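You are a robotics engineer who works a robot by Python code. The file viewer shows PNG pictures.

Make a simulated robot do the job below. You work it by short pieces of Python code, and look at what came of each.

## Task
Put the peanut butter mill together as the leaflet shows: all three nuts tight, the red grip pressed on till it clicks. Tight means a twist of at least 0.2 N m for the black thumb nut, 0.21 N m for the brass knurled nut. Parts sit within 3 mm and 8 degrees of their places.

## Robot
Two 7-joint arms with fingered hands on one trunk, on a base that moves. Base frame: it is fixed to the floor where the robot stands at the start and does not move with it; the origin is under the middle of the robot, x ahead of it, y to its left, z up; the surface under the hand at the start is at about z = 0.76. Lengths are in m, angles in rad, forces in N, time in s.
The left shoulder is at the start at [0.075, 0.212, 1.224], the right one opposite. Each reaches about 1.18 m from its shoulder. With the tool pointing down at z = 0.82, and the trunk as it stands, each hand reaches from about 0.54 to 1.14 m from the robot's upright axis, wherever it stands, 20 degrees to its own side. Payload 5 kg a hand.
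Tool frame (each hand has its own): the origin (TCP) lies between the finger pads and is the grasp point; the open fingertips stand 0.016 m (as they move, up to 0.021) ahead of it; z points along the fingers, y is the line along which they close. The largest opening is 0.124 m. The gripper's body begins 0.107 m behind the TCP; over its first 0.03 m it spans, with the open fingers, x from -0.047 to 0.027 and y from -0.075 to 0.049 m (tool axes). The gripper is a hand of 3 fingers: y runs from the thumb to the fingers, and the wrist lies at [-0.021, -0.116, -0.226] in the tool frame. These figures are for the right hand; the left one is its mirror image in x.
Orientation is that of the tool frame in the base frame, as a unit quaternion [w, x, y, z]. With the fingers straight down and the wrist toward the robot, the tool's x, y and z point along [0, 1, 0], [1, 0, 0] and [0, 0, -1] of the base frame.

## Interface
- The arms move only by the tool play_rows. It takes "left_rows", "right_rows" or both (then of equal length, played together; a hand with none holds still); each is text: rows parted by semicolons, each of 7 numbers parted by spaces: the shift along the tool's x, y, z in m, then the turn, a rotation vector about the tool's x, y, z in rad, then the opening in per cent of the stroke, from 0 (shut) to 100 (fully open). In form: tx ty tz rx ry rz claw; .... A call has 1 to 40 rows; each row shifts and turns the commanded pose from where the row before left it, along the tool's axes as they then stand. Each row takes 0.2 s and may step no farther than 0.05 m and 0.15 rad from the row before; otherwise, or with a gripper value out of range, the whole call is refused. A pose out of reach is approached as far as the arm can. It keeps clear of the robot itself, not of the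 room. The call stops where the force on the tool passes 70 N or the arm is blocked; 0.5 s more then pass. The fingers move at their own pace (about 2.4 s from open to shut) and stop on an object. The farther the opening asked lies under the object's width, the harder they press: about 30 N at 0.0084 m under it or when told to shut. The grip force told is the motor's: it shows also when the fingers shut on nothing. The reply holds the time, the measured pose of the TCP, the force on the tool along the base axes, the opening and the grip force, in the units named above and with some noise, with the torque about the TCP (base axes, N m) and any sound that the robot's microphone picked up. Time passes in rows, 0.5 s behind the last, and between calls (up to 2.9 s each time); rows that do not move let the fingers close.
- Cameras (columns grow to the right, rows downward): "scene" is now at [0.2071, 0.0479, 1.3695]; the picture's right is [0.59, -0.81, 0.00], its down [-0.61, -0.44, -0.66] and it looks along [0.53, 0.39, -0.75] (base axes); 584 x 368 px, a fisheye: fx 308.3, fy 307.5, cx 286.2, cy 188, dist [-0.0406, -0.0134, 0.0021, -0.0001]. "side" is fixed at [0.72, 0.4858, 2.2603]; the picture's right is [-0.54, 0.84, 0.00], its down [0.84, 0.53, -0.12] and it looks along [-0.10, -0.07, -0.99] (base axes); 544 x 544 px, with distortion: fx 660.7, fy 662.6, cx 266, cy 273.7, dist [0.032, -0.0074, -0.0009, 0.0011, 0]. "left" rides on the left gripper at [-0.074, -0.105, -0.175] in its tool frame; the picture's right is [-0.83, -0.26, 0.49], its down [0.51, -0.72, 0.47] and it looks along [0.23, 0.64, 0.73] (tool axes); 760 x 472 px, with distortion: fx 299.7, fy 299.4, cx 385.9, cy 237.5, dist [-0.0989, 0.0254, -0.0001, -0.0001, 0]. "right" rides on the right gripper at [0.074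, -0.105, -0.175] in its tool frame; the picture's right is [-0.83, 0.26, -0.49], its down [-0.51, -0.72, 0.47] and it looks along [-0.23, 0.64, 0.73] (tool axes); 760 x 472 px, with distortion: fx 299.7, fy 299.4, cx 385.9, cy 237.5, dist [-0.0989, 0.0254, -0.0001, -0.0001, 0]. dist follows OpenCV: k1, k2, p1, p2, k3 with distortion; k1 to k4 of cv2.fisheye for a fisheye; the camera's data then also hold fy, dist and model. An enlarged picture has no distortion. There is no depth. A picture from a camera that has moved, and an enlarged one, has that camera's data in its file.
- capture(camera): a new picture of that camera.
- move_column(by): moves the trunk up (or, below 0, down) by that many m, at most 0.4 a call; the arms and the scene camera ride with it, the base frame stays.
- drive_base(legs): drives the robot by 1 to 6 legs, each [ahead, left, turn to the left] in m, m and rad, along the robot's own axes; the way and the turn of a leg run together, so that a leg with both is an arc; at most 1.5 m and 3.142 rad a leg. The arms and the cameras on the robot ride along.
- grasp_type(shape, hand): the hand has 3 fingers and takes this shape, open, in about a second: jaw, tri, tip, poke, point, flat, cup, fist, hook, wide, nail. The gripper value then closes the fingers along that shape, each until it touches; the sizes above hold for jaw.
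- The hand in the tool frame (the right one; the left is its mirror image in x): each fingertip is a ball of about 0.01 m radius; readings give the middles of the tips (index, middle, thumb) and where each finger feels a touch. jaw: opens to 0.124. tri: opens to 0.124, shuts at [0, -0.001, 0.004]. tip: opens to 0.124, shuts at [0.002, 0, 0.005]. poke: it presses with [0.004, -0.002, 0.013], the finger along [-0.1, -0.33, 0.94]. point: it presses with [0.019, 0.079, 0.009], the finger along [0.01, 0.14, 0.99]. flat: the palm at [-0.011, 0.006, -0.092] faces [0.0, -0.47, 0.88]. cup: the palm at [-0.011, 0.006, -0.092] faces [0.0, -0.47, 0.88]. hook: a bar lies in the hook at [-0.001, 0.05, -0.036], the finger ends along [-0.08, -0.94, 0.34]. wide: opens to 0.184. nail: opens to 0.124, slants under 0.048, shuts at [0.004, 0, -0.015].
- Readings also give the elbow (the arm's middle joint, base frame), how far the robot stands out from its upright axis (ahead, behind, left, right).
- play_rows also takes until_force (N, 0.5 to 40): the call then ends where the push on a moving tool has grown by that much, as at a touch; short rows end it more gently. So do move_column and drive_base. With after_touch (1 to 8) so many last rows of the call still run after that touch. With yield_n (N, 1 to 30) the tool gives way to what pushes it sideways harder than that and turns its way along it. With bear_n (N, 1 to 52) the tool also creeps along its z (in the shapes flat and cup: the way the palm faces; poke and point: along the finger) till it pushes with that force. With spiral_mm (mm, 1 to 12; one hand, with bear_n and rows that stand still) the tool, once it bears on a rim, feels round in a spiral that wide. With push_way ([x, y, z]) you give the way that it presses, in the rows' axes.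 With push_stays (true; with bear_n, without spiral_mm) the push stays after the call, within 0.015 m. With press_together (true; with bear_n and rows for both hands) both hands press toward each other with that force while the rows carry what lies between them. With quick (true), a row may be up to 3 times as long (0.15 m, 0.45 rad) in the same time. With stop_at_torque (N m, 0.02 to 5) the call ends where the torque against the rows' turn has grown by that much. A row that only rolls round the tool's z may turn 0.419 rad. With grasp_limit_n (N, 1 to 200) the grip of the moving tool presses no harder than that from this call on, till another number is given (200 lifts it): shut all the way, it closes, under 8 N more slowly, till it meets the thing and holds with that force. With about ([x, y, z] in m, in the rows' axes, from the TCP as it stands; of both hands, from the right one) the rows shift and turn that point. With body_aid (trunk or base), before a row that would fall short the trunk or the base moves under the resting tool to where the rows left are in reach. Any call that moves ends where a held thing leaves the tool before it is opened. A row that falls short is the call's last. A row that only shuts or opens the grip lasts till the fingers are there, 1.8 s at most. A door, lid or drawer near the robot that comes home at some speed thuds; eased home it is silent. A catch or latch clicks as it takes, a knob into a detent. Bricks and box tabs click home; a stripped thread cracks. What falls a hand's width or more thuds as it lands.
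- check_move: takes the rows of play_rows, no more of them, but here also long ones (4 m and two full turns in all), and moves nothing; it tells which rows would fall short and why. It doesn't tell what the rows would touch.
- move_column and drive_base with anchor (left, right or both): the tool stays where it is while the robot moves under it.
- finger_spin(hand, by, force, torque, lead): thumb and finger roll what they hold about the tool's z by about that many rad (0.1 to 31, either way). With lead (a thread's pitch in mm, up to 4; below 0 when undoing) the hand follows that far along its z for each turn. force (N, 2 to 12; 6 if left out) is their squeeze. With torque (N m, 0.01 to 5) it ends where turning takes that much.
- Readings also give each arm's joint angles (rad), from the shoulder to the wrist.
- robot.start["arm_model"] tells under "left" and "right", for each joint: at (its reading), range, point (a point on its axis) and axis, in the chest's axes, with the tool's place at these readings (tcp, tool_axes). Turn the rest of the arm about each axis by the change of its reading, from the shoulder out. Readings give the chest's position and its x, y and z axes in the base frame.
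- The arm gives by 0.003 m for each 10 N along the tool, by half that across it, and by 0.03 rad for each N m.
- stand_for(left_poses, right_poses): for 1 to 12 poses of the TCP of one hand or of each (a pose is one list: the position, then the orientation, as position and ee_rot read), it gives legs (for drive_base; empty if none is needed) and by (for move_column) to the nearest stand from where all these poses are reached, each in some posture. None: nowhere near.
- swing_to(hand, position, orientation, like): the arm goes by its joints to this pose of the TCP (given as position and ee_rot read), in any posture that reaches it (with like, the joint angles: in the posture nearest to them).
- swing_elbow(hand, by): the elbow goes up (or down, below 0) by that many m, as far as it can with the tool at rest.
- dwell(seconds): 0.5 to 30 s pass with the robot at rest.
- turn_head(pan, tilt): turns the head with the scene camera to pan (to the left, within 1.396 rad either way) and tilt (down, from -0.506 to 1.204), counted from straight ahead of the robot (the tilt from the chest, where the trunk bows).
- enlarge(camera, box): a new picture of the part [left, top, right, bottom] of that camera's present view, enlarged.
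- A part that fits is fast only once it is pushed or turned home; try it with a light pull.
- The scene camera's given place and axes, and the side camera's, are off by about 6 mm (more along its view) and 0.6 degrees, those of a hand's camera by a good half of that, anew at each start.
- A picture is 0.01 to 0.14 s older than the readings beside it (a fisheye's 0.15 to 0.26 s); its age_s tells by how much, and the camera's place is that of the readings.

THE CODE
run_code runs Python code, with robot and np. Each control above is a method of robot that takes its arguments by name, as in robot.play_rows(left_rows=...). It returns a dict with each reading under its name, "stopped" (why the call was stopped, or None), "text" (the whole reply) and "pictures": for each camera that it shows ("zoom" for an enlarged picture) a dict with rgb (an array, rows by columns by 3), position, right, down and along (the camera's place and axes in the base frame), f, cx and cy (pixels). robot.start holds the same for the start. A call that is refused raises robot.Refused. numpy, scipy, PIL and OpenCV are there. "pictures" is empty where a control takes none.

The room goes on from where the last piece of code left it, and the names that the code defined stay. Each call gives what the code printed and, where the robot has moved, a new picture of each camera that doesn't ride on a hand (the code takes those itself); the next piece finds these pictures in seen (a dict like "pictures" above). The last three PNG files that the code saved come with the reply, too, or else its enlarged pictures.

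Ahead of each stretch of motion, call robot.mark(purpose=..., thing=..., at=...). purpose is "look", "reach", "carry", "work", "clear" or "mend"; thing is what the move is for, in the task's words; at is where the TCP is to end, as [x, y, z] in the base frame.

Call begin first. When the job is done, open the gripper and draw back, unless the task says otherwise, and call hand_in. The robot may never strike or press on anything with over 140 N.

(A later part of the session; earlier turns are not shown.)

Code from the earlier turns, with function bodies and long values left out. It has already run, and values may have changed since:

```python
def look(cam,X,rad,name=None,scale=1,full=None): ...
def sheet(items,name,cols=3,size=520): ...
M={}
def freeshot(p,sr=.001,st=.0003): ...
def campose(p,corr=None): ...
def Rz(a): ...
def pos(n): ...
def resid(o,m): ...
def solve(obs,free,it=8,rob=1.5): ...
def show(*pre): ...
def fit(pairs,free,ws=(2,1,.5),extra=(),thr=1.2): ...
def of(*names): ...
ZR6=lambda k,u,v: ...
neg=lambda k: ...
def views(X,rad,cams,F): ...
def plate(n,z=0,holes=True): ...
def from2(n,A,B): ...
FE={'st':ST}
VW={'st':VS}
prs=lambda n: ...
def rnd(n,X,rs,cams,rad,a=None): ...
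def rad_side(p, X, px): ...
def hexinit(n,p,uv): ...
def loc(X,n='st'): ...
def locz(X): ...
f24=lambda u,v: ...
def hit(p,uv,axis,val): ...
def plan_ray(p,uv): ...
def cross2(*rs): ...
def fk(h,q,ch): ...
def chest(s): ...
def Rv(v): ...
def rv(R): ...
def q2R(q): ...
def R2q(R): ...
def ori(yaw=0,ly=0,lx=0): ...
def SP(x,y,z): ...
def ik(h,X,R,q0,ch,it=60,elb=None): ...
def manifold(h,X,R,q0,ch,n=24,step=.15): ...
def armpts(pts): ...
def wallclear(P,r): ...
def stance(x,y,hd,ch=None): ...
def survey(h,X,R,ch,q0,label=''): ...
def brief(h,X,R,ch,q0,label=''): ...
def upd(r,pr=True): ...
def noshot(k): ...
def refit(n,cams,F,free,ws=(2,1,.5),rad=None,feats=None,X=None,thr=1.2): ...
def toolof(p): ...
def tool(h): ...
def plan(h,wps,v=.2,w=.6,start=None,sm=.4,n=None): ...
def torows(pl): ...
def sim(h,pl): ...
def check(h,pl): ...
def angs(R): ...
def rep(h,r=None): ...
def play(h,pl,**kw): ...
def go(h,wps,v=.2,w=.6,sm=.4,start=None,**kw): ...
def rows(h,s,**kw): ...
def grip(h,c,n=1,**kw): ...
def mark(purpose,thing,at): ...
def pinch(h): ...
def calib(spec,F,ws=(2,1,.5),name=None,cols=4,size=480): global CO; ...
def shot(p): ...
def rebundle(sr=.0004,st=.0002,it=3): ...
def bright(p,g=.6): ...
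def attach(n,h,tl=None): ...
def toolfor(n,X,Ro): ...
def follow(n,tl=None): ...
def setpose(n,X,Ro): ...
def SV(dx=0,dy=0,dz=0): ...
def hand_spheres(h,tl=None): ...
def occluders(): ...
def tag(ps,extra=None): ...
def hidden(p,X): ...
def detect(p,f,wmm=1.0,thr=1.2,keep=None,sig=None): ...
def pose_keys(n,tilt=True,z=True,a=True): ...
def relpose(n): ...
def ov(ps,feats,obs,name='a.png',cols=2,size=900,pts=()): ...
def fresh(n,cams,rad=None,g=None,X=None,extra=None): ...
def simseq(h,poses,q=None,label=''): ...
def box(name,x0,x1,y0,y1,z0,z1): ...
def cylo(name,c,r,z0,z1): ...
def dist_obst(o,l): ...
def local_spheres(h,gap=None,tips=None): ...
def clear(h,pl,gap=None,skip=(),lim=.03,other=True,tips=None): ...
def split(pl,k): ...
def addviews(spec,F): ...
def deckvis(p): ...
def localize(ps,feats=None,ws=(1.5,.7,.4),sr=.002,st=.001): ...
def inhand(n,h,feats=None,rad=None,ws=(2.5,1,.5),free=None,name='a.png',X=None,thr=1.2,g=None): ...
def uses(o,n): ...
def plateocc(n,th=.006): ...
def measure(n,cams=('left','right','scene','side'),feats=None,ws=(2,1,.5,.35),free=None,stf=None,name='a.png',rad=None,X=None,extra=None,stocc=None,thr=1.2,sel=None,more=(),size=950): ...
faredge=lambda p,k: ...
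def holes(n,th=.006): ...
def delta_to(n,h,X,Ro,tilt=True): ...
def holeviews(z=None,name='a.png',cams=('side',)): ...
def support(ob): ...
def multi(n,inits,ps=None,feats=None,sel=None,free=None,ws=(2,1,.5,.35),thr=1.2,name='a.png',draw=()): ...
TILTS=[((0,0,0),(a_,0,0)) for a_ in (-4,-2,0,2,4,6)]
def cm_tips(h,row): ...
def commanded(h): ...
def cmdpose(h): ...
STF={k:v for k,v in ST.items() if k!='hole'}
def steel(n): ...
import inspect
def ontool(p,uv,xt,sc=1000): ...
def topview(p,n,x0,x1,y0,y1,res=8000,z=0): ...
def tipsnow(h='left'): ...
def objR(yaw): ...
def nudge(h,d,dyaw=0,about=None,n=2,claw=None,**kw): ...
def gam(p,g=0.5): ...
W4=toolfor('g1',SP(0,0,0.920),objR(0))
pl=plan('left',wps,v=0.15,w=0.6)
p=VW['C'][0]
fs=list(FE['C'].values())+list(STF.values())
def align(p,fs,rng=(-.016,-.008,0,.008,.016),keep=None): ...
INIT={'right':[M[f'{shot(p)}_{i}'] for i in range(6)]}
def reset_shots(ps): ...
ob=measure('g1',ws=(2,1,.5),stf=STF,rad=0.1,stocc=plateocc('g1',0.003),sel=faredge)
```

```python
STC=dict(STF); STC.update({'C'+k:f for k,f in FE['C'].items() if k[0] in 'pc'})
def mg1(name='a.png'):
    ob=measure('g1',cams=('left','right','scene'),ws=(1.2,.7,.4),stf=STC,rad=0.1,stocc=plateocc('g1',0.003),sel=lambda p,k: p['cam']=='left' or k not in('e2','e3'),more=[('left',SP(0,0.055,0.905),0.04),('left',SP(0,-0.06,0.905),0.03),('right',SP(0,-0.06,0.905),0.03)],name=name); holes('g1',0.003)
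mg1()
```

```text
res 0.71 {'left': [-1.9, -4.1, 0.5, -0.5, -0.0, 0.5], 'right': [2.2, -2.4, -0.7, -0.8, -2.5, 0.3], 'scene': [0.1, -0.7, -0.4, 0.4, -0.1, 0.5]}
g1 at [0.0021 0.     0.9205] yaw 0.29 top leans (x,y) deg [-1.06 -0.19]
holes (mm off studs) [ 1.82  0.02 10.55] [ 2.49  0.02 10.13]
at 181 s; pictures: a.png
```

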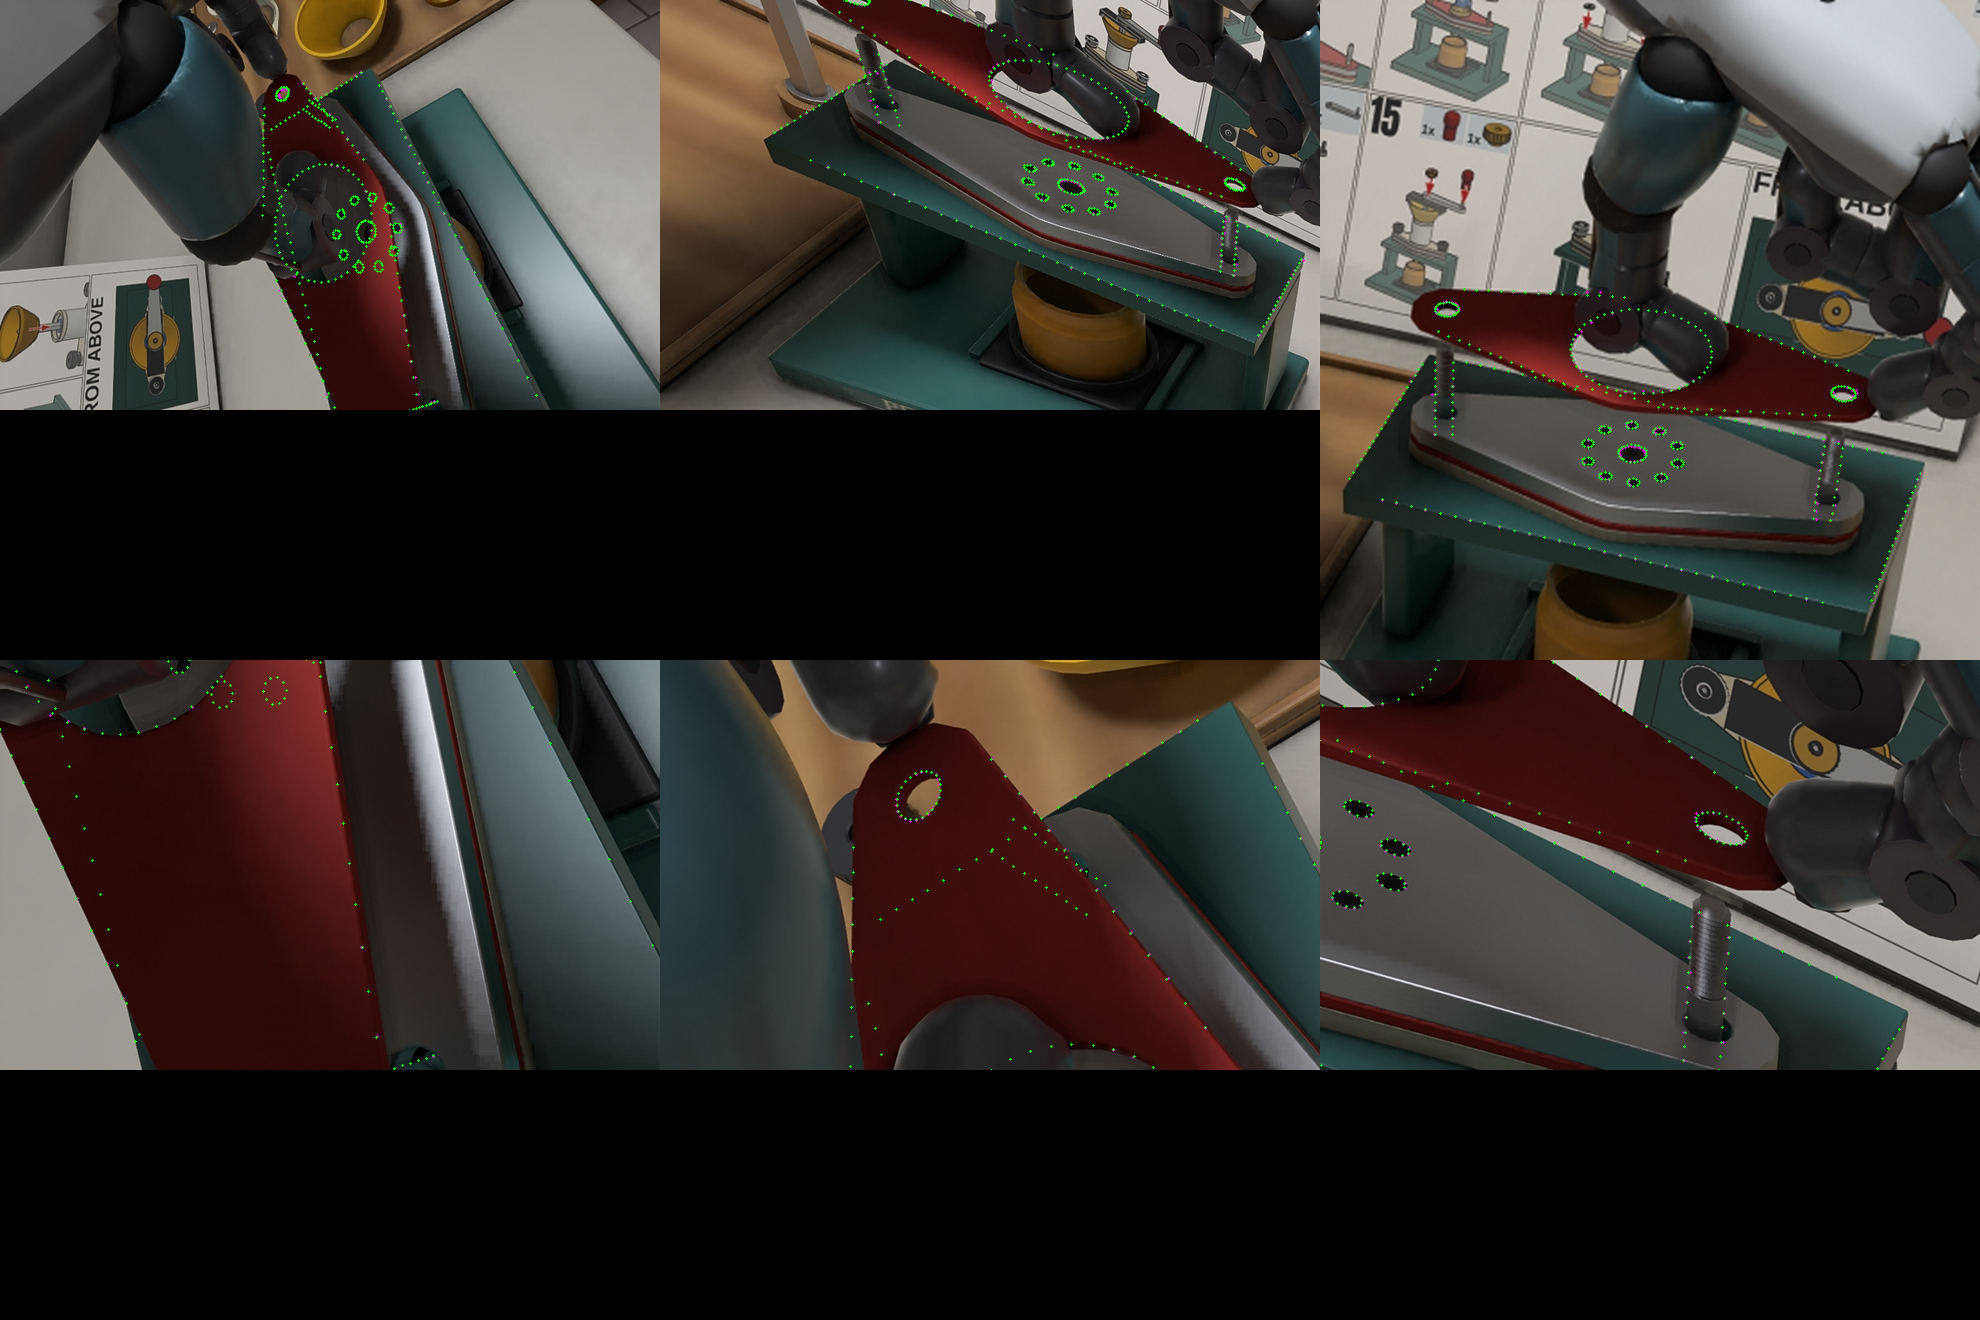

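```python
attach('g1','left')
rs=nudge('left',(-0.0016,0.0005,-0.003),-0.15,pos('g1'),2)+nudge('left',(0,0,-0.0045),n=3)
r=rows('left',';'.join(rs),until_force=2)
follow('g1'); mg1(None)
```

```text
left t 182.6 at [ 0.0017 -0.049   0.9069] ang [-91.07  -4.06   2.37] F [0.2 0.3 0.1] T [0.01 0.04 0.  ] gap 0.0433 grip 7.0
   tips [[-0.0031, 0.0331, -0.0145], [0.013, -0.003, -0.0711], [-0.0018, -0.0333, -0.0151]] q [1.272, 0.73, -0.436, 1.463, 1.457, -1.525, -0.984] elb [-0.36  0.26  0.98] clr [0.193 0.534 0.189]
   ! left_touch: [[-0.0024, 0.0265, -0.005], -, [-0.0029, -0.0266, -0.007]]
   ! left joints allow a turn about the tool's z of: [2.269, -2.443]
res 0.94 {'left': [0.9, -1.9, -2.3, -1.4, 0.8, 1.9], 'right': [4.7, -0.8, 0.4, -1.3, -1.2, 0.2], 'scene': [-0.2, -0.9, 0.7, 0.7, -0.1, 0.3]}
g1 at [0.001  0.0004 0.9133] yaw -0.30 top leans (x,y) deg [-2.48 -0.28]
holes (mm off studs) [1.47 0.38 3.43] [0.79 0.39 2.76]
at 183 s; pictures: scene, side, 1350_zoom.png, 1354_zoom.png, 1358_zoom.png
```

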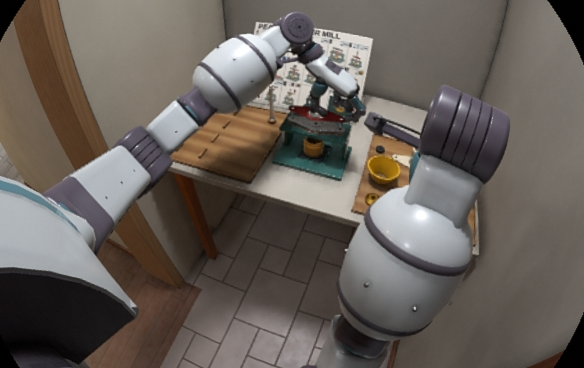

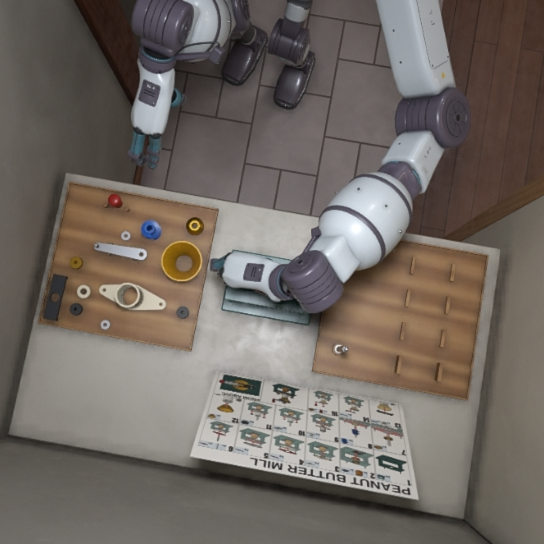

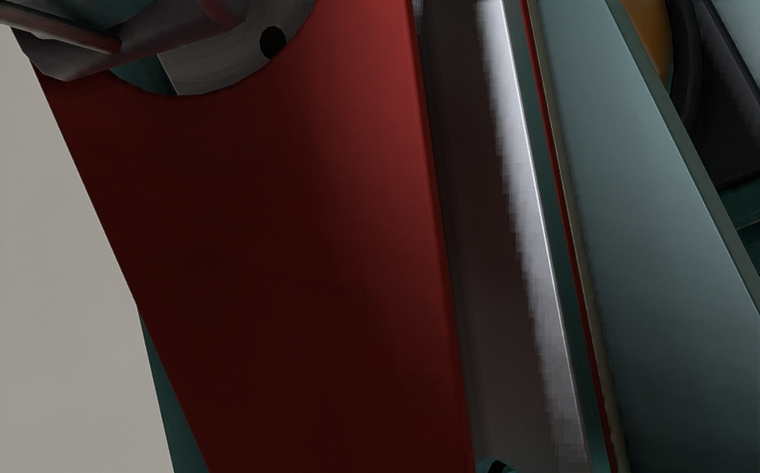

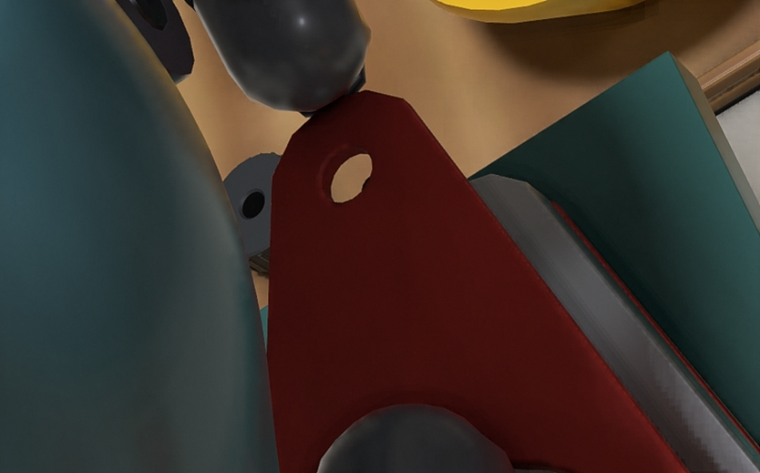

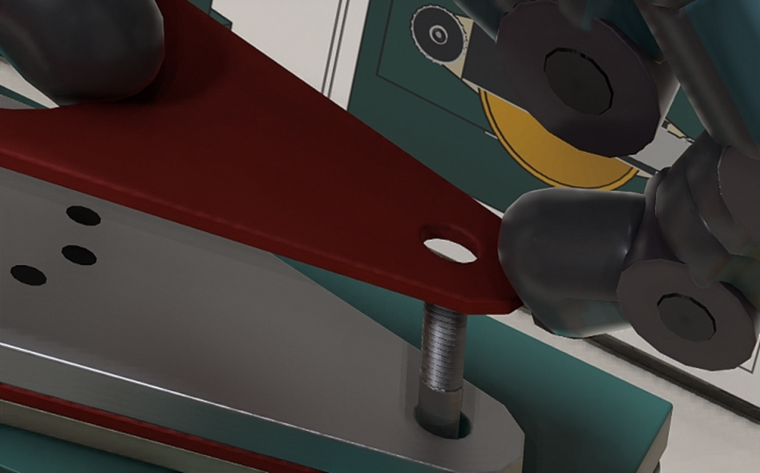

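```python
mg1('a.png')
```

```text
res 0.84 {'left': [-3.2, -0.9, 0.4, -1.7, -0.4, 1.4], 'right': [2.7, -1.6, -0.7, -0.8, -2.2, 0.1], 'scene': [0.3, -0.4, -0.2, 0.4, 0.4, 0.4]}
g1 at [0.0015 0.0001 0.9131] yaw -0.87 top leans (x,y) deg [-2.    0.03]
holes (mm off studs) [2.61 0.13 2.89] [0.62 0.15 2.89]
at 183 s; pictures: a.png
```

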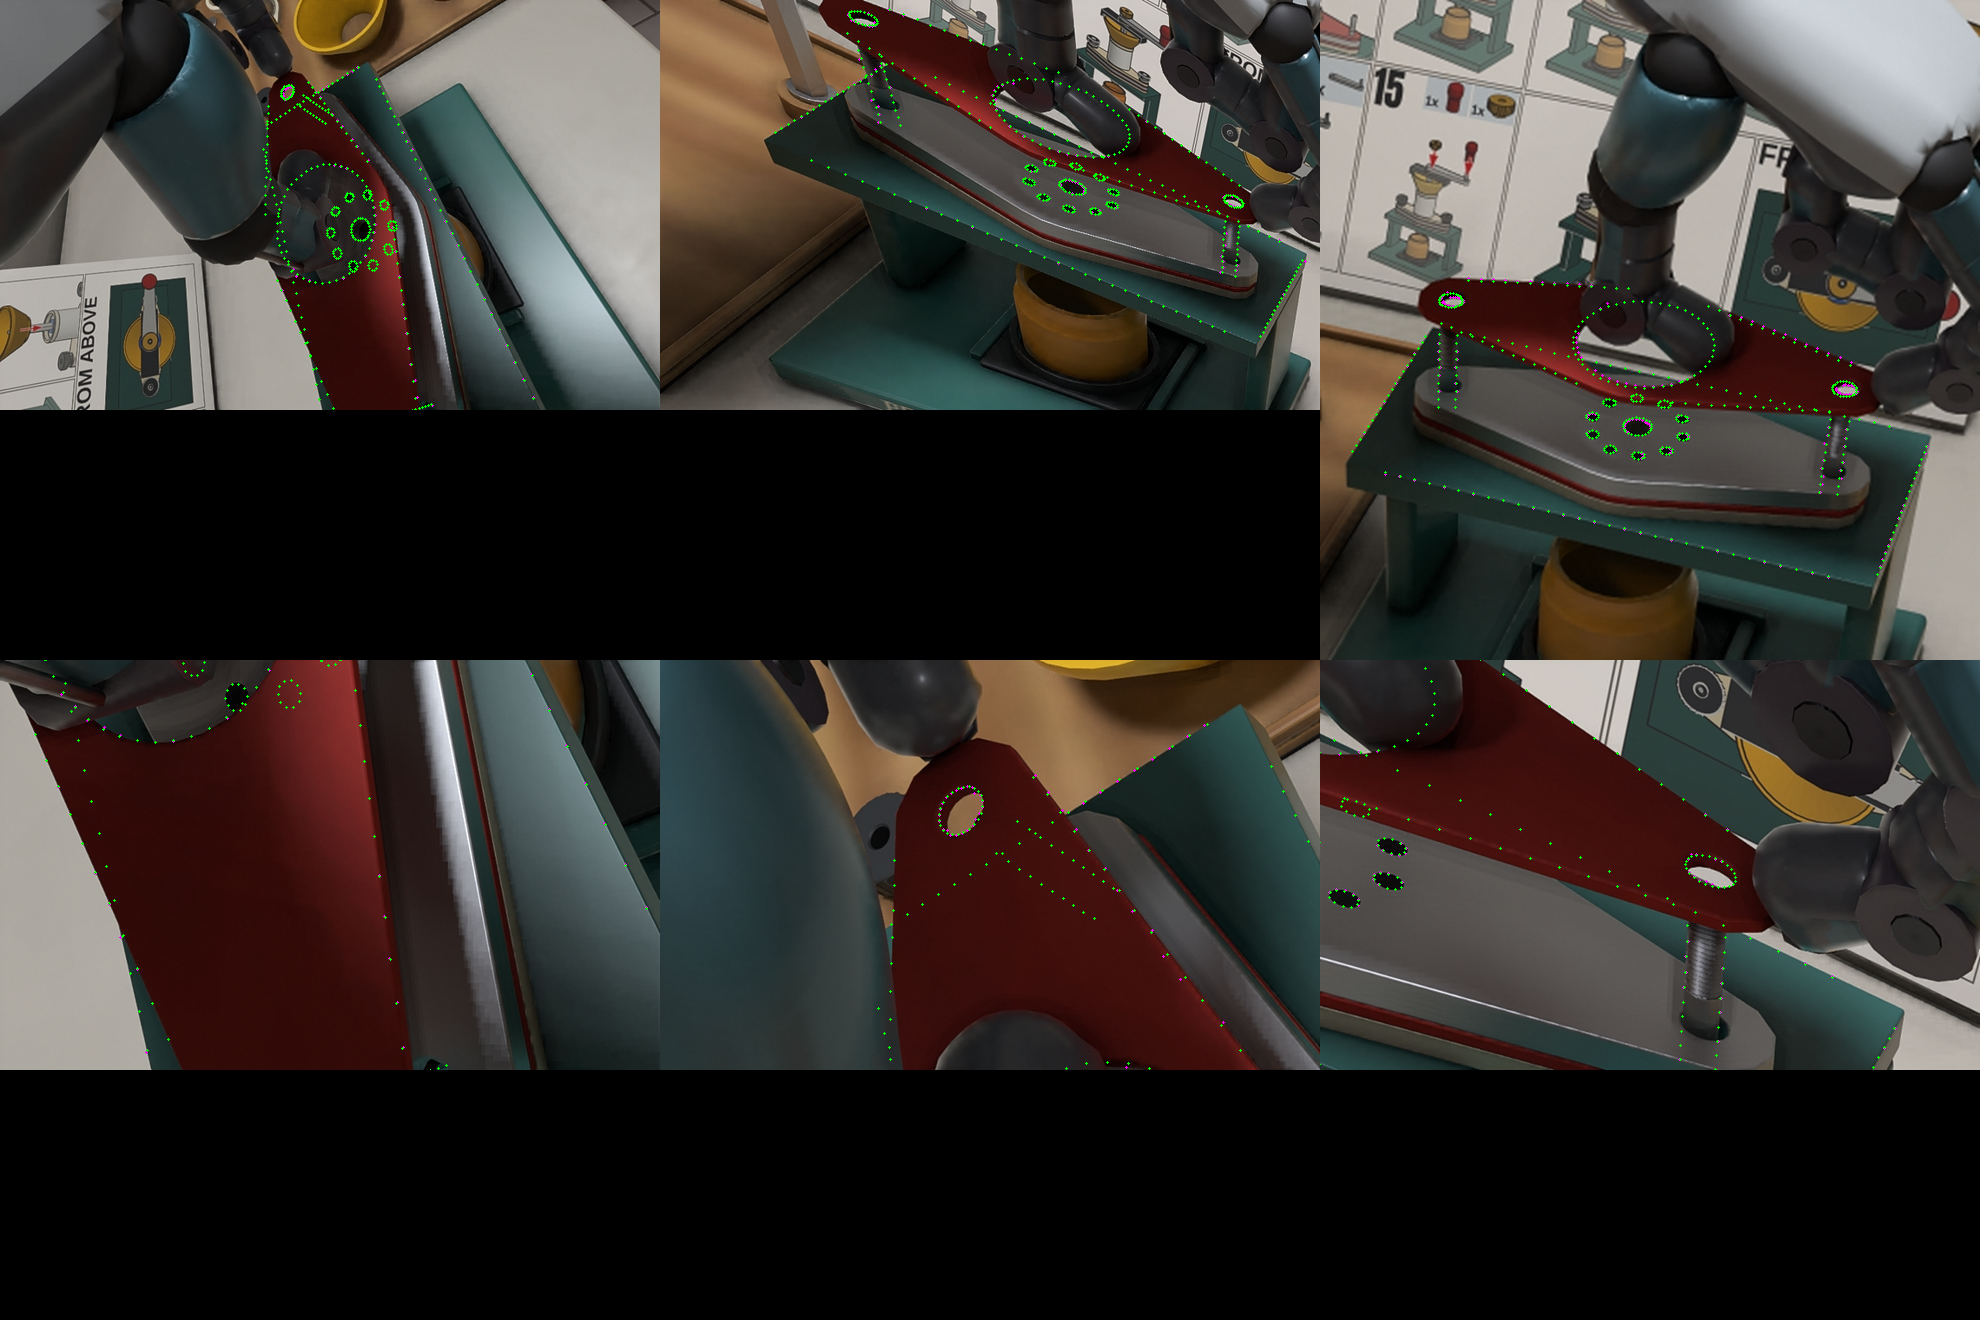

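```python
for i in range(2): mg1(None)
ob=multi('g1',TILTS,sel=lambda p,k: p['cam']=='left' or k not in('e2','e3'),ws=(1.2,.7,.4)); holes('g1',0.003)
```

```text
res 0.89 {'left': [-3.0, -1.2, 1.5, -1.5, -0.5, 1.3], 'right': [2.5, -1.7, -0.9, -0.7, -2.3, 0.1], 'scene': [0.4, -0.5, -0.3, 0.5, 0.0, 1.5]}
g1 at [0.0016 0.0001 0.913 ] yaw -0.83 top leans (x,y) deg [-1.97  0.02]
holes (mm off studs) [2.62 0.14 2.88] [0.71 0.16 2.86]
res 1.08 {'left': [0.1, -6.0, -3.4, -0.2, 0.4, 1.3], 'right': [2.9, -1.6, 0.2, -1.0, -2.0, 0.2], 'scene': [0.1, -0.4, -1.1, 0.5, -0.1, 1.3]}
g1 at [0.0018 0.0002 0.9129] yaw -0.91 top leans (x,y) deg [-2.05 -0.02]
holes (mm off studs) [2.92 0.21 2.78] [0.82 0.22 2.65]
support 163 res 1.96
g1 at [0.0005 0.0001 0.9136] yaw -0.38 top leans (x,y) deg [-2.18 -0.2 ]
holes (mm off studs) [1.07 0.14 3.63] [0.21 0.14 3.14]
at 183 s; pictures: a.png
```

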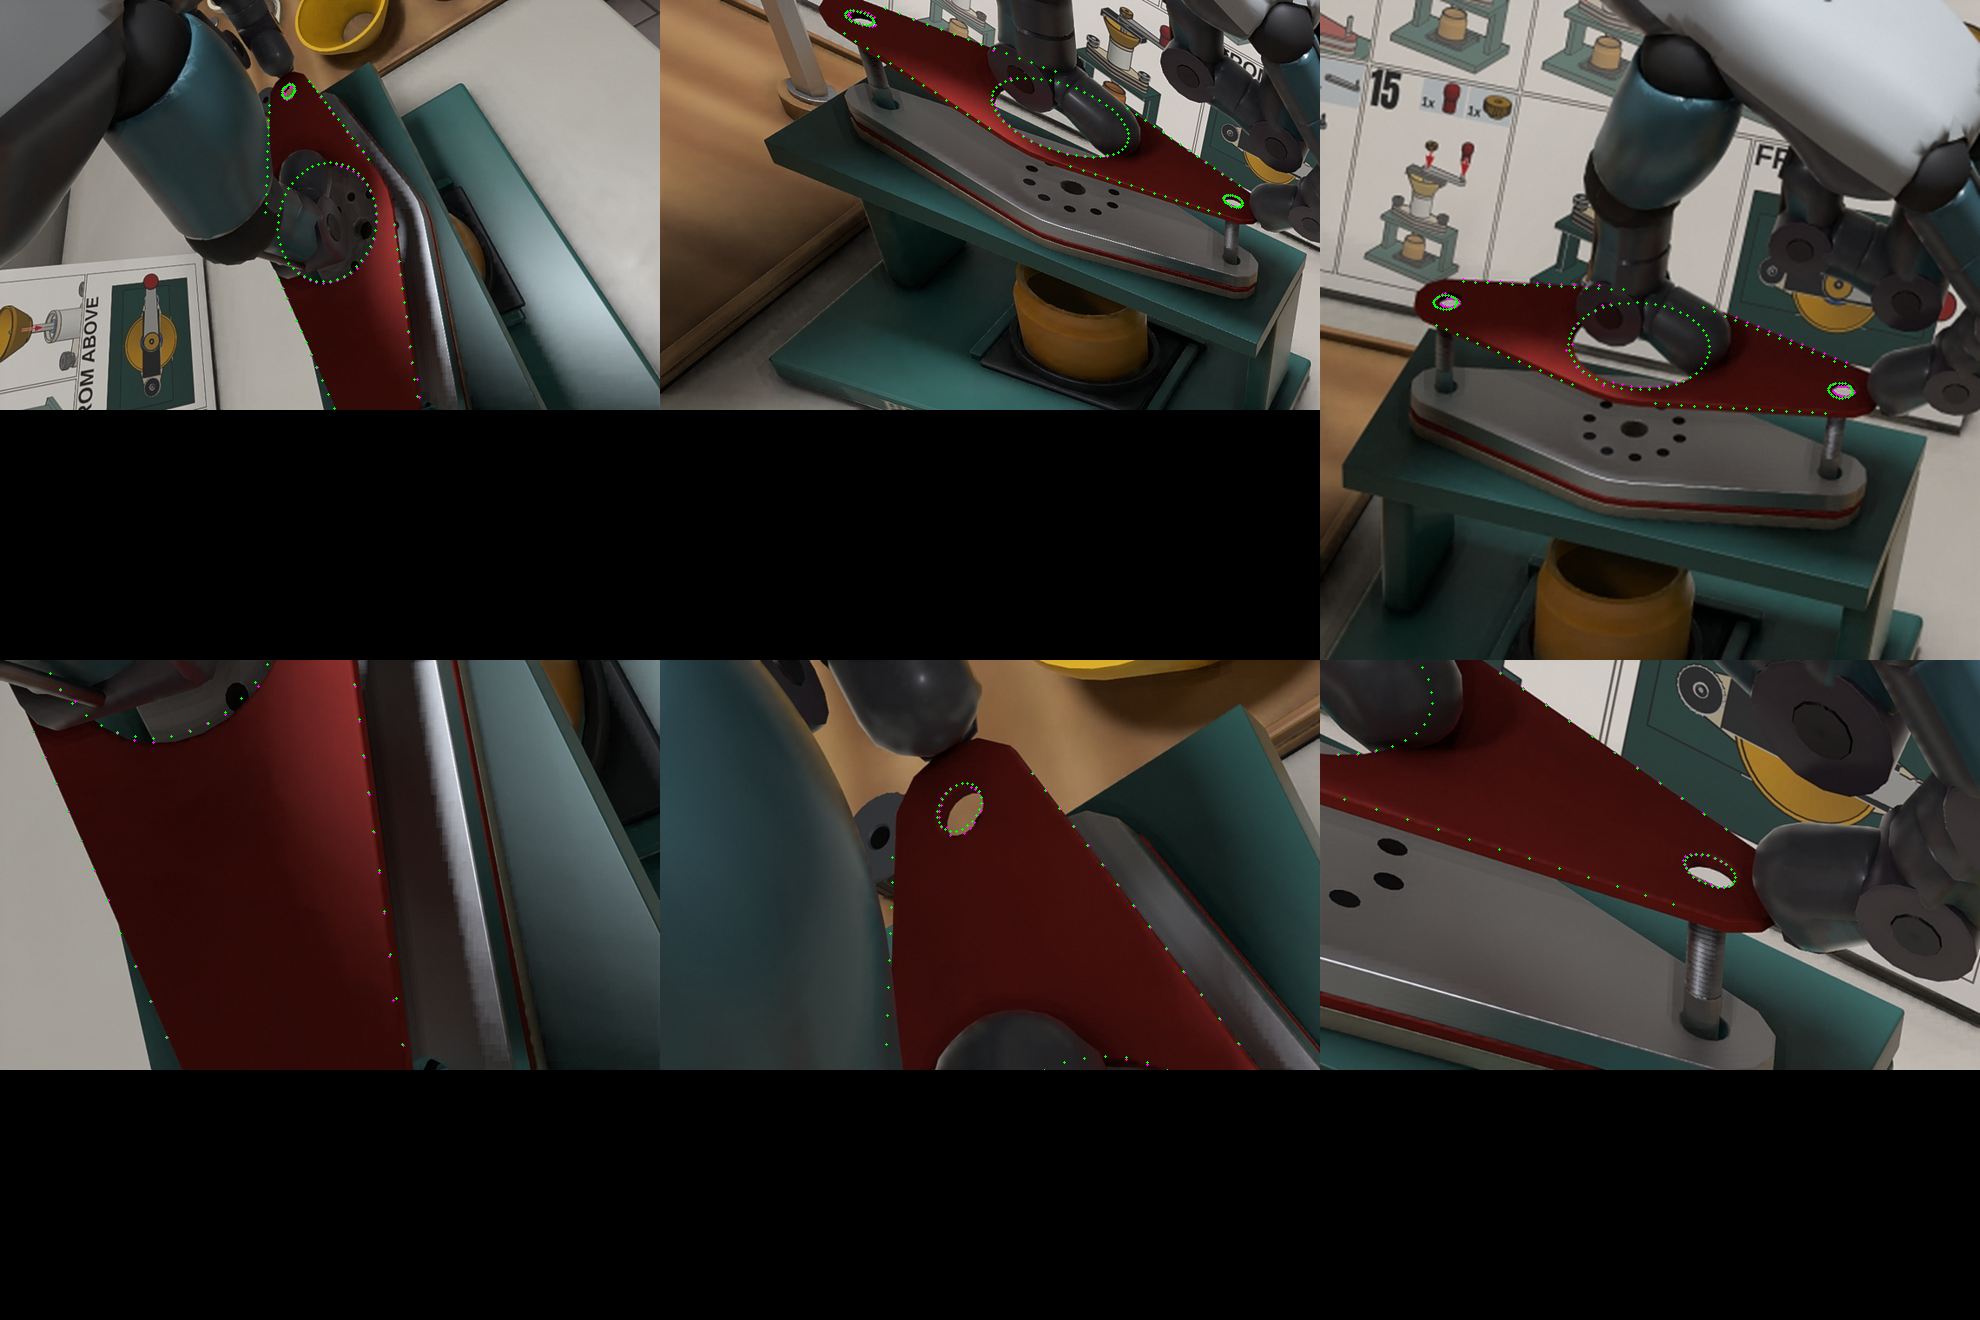

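```python
setpose('g1',SP(0.0016,0.0001,0.913),Rv(Rz(M['st.a'])@np.radians([0,-2.0,0]))@objR(-0.85)); relpose('g1'); attach('g1','left')
rs=nudge('left',(-0.0015,0.0,-0.001),0.9,pos('g1'),3)
r=rows('left',';'.join(rs),until_force=2)
follow('g1'); relpose('g1'); mg1(None); mg1('a.png')
```

```text
g1 at [0.0016 0.0001 0.913 ] yaw -0.85 top leans (x,y) deg [-2. -0.]
left t 183.5 at [ 0.0013 -0.0505  0.905 ] ang [-90.58  -3.97   2.3 ] F [-0.  -0.3 -0.2] T [-0.04 -0.04  0.  ] gap 0.0433 grip 7.2
   tips [[-0.0031, 0.0331, -0.0145], [0.013, -0.003, -0.0711], [-0.0018, -0.0333, -0.0151]] q [1.267, 0.731, -0.435, 1.47, 1.452, -1.518, -0.976] elb [-0.37  0.26  0.98] clr [0.193 0.533 0.188]
   ! left_touch: [[-0.002, 0.0276, -0.0047], -, [-0.003, -0.0266, -0.0077]]
   ! left joints allow a turn about the tool's z of: [2.269, -3.491]
g1 at [ 0.0007 -0.0014  0.9112] yaw -0.36 top leans (x,y) deg [-1.91 -0.09]
res 0.96 {'left': [-1.9, -2.4, -0.1, -0.8, 0.5, 0.5], 'right': [3.1, -2.2, -0.8, -0.6, -2.1, 0.3], 'scene': [0.2, -0.2, -1.7, 0.3, 0.1, 1.1]}
g1 at [ 0.     -0.0004  0.9118] yaw -0.33 top leans (x,y) deg [-1.78 -0.09]
holes (mm off studs) [ 0.48 -0.36  1.76] [-0.28 -0.36  1.53]
res 0.94 {'left': [-3.0, -0.7, -1.0, -1.3, 0.2, 0.5], 'right': [2.7, -2.1, -0.8, -0.8, -2.3, 0.3], 'scene': [-0.2, -0.2, -1.4, 0.2, -0.0, 0.7]}
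g1 at [ 0.0001 -0.0002  0.9117] yaw -0.44 top leans (x,y) deg [-1.72 -0.02]
holes (mm off studs) [ 0.73 -0.16  1.57] [-0.28 -0.16  1.49]
at 184 s; pictures: scene, side, a.png
```

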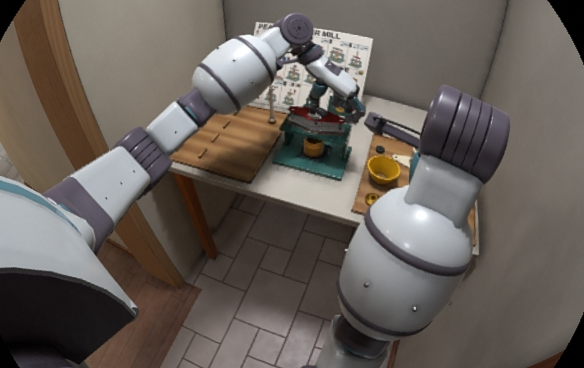

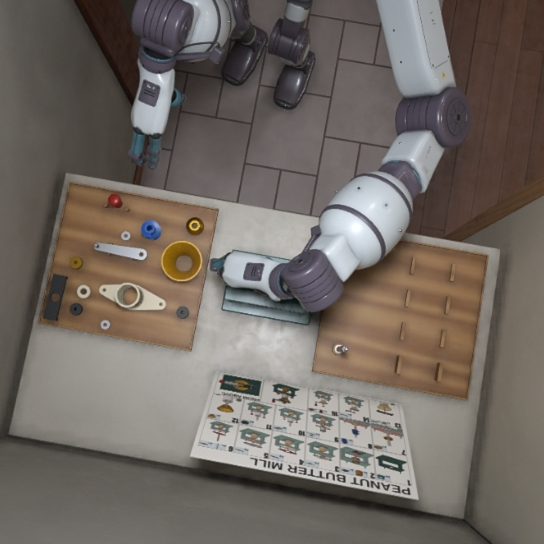

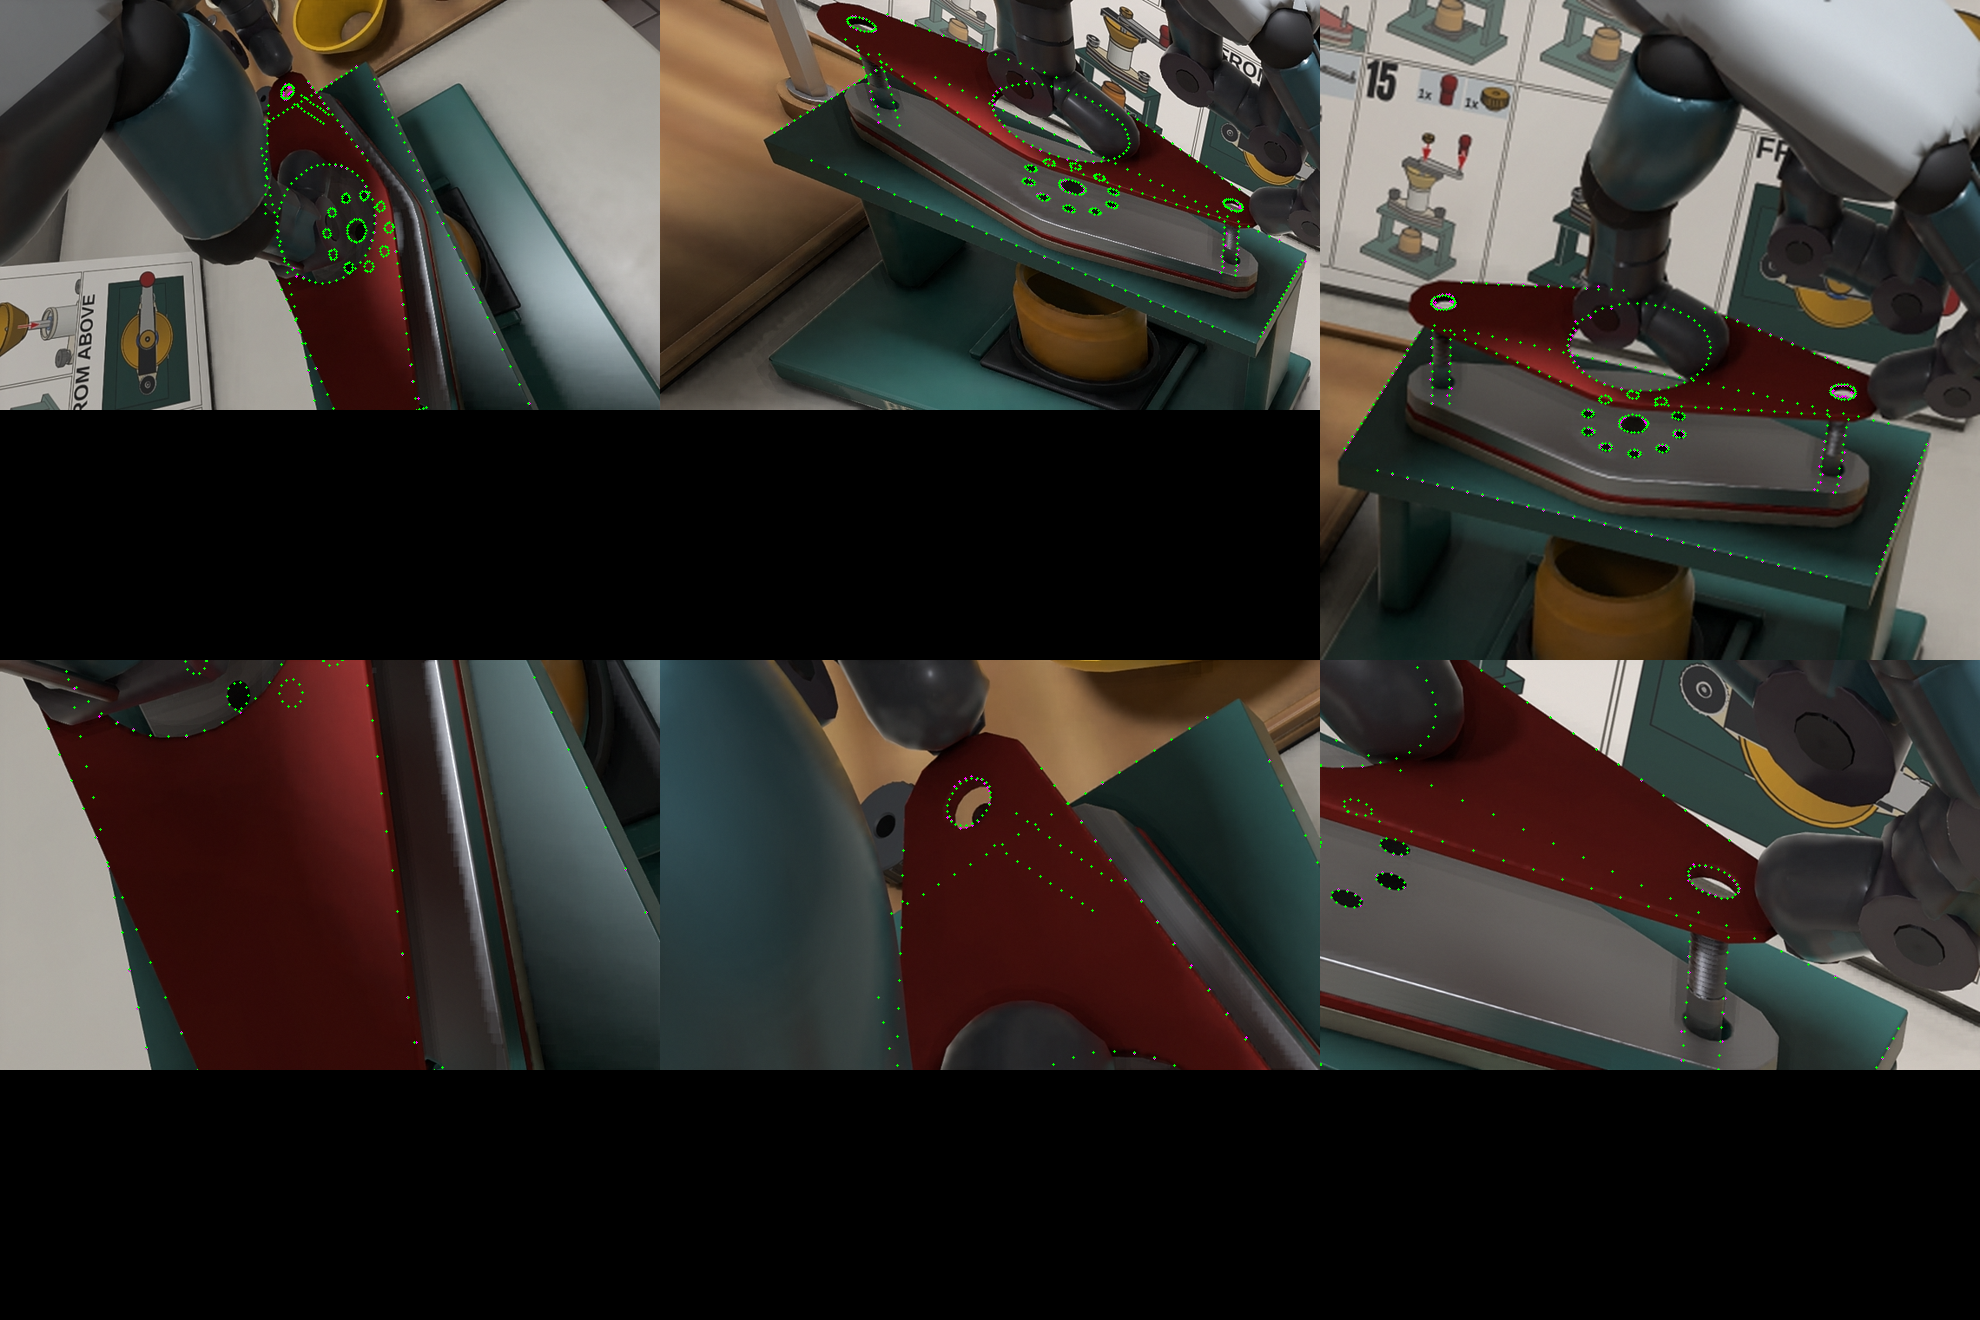

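```python
attach('g1','left')
rs=nudge('left',(-0.0001,0.0001,-0.001),0.35,pos('g1'),1)+nudge('left',(0,0,-0.005),n=4)
r=rows('left',';'.join(rs),until_force=1.8)
follow('g1'); relpose('g1')
sheet([look('right',SP(0,0,0.90),0.1),look('scene',SP(0,0,0.90),0.09)],'b.png',2,900)
```

```text
left t 184.9 at [ 0.0029 -0.0494  0.9002] ang [-90.12  -4.11   2.38] F [-0.5  0.1  0.4] T [ 0.01 -0.   -0.05] gap 0.0433 grip 7.2
   tips [[-0.0041, 0.0331, -0.0138], [0.013, -0.003, -0.0711], [-0.0018, -0.0333, -0.0151]] q [1.258, 0.731, -0.435, 1.466, 1.447, -1.508, -0.976] elb [-0.37  0.26  0.98] clr [0.192 0.534 0.183]
   ! left_touch: [[-0.0017, 0.0267, -0.0047], -, [-0.0025, -0.0274, -0.007]]
   ! left joints allow a turn about the tool's z of: [2.269, -2.443]
g1 at [0.0013 0.0009 0.9068] yaw 0.03 top leans (x,y) deg [-1.85  0.05]
at 185 s; pictures: scene, side, b.png
```

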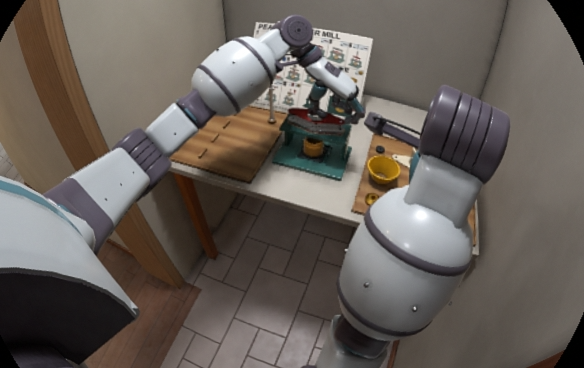

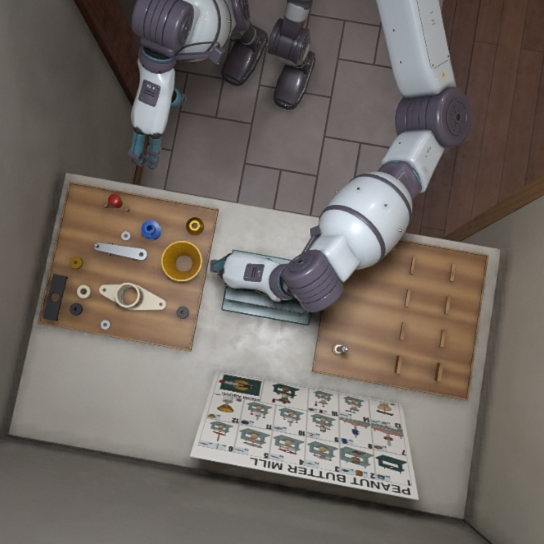

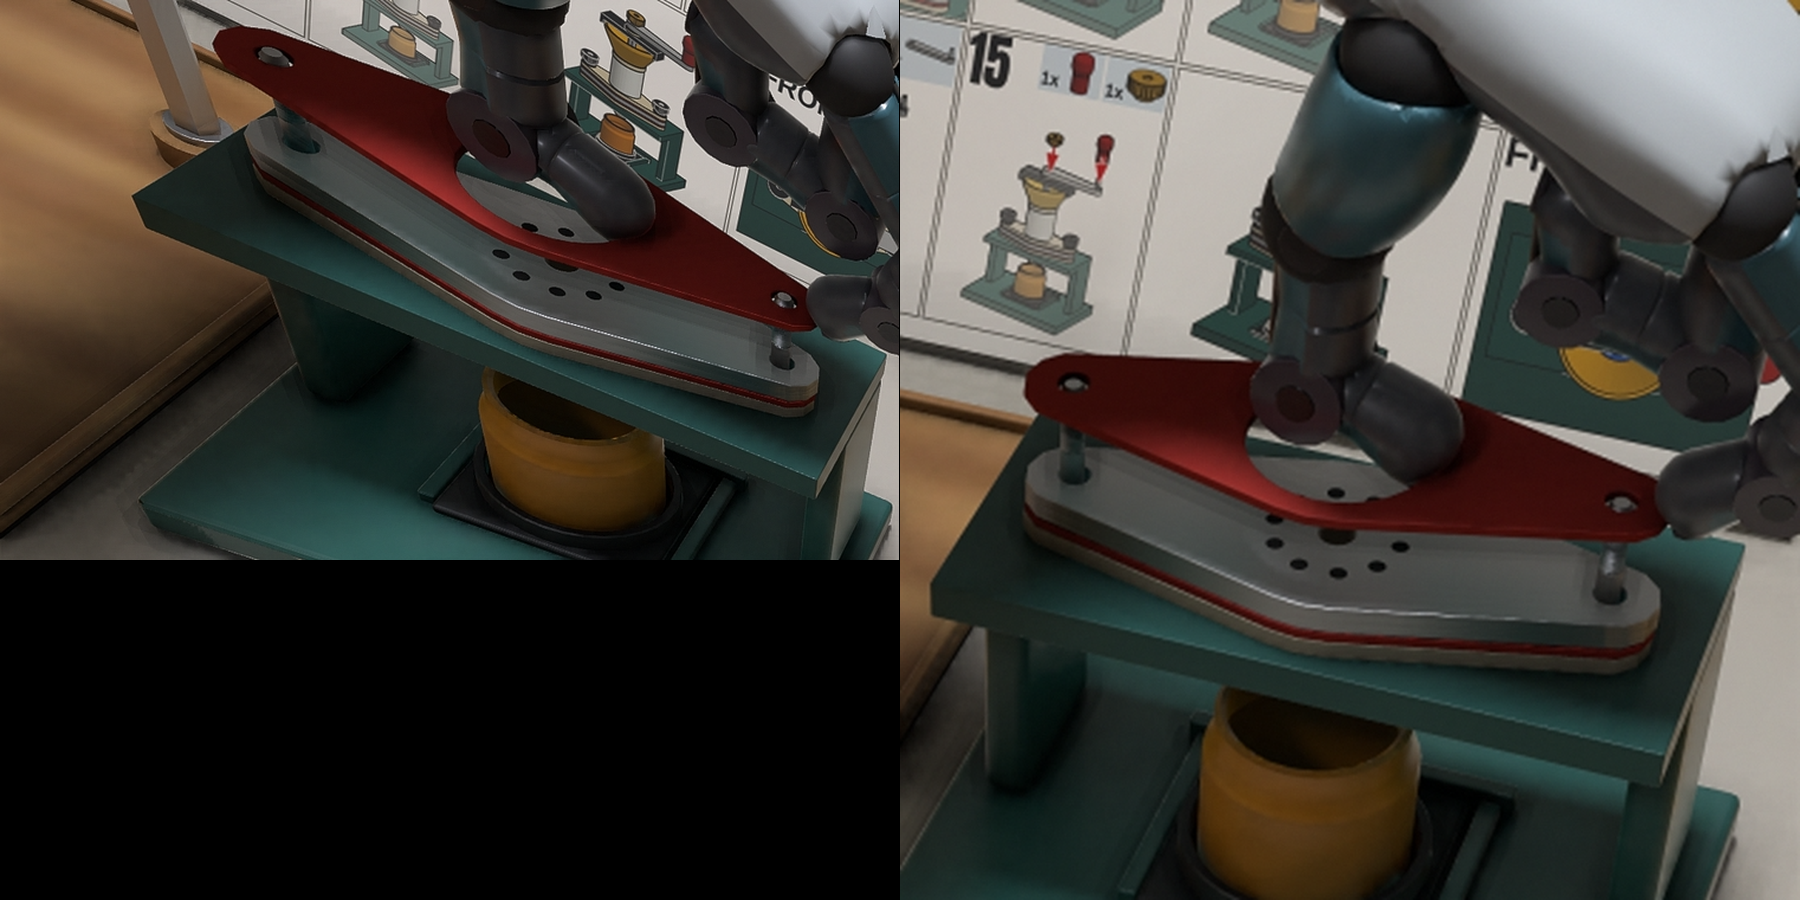

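```python
attach('g1','left')
mark('carry','second red gasket',SP(0.003,-0.05,0.882))
rs=nudge('left',(-0.0005,-0.0003,-0.018),n=5)
r=rows('left',';'.join(rs),until_force=2.5)
follow('g1'); relpose('g1')
mark('clear','second red gasket',SP(0.003,-0.05,0.92))
r=grip('left',42,1)
sheet([look('right',SP(0,0,0.89),0.1),look('scene',SP(0,0,0.89),0.09)],'b.png',2,900)
```

```text
left t 186.3 at [ 0.0024 -0.0485  0.8805] ang [-90.18  -4.05   2.21] F [-0.1  1.1  0.7] T [ 0.14 -0.02 -0.03] gap 0.0465 grip 7.1
   tips [[-0.0033, 0.0335, -0.0134], [0.013, -0.003, -0.0711], [-0.0018, -0.0333, -0.0151]] q [1.237, 0.728, -0.438, 1.461, 1.438, -1.491, -0.991] elb [-0.37  0.26  0.97] clr [0.193 0.534 0.172]
   ! left_touch: [[-0.0023, 0.0278, -0.0042], -, [-0.0037, -0.0257, -0.0075]]
   ! left joints allow a turn about the tool's z of: [2.269, -2.443]
g1 at [0.0008 0.0018 0.8873] yaw -0.04 top leans (x,y) deg [-1.8  -0.12]
left t 187.3 at [ 0.0017 -0.0502  0.8798] ang [-90.17  -4.07   2.26] F [-0.1  0.3 -0.5] T [-0.01  0.    0.03] gap 0.0507 grip 0.1
   tips [[-0.003, 0.035, -0.0117], [0.013, -0.003, -0.0711], [-0.0023, -0.0353, -0.0153]] q [1.236, 0.726, -0.436, 1.461, 1.438, -1.489, -0.991] elb [-0.37  0.26  0.97] clr [0.194 0.533 0.172]
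   ! left_mean force: [0.22, 0.19, 0.3]
   ! left_touch: [-, -, [-0.0013, -0.0294, -0.0048]]
   ! right_mean force: [-0.31, -0.17, -0.16]
   ! left joints allow a turn about the tool's z of: [2.269, -2.443]
at 187 s; pictures: scene, side, b.png
```

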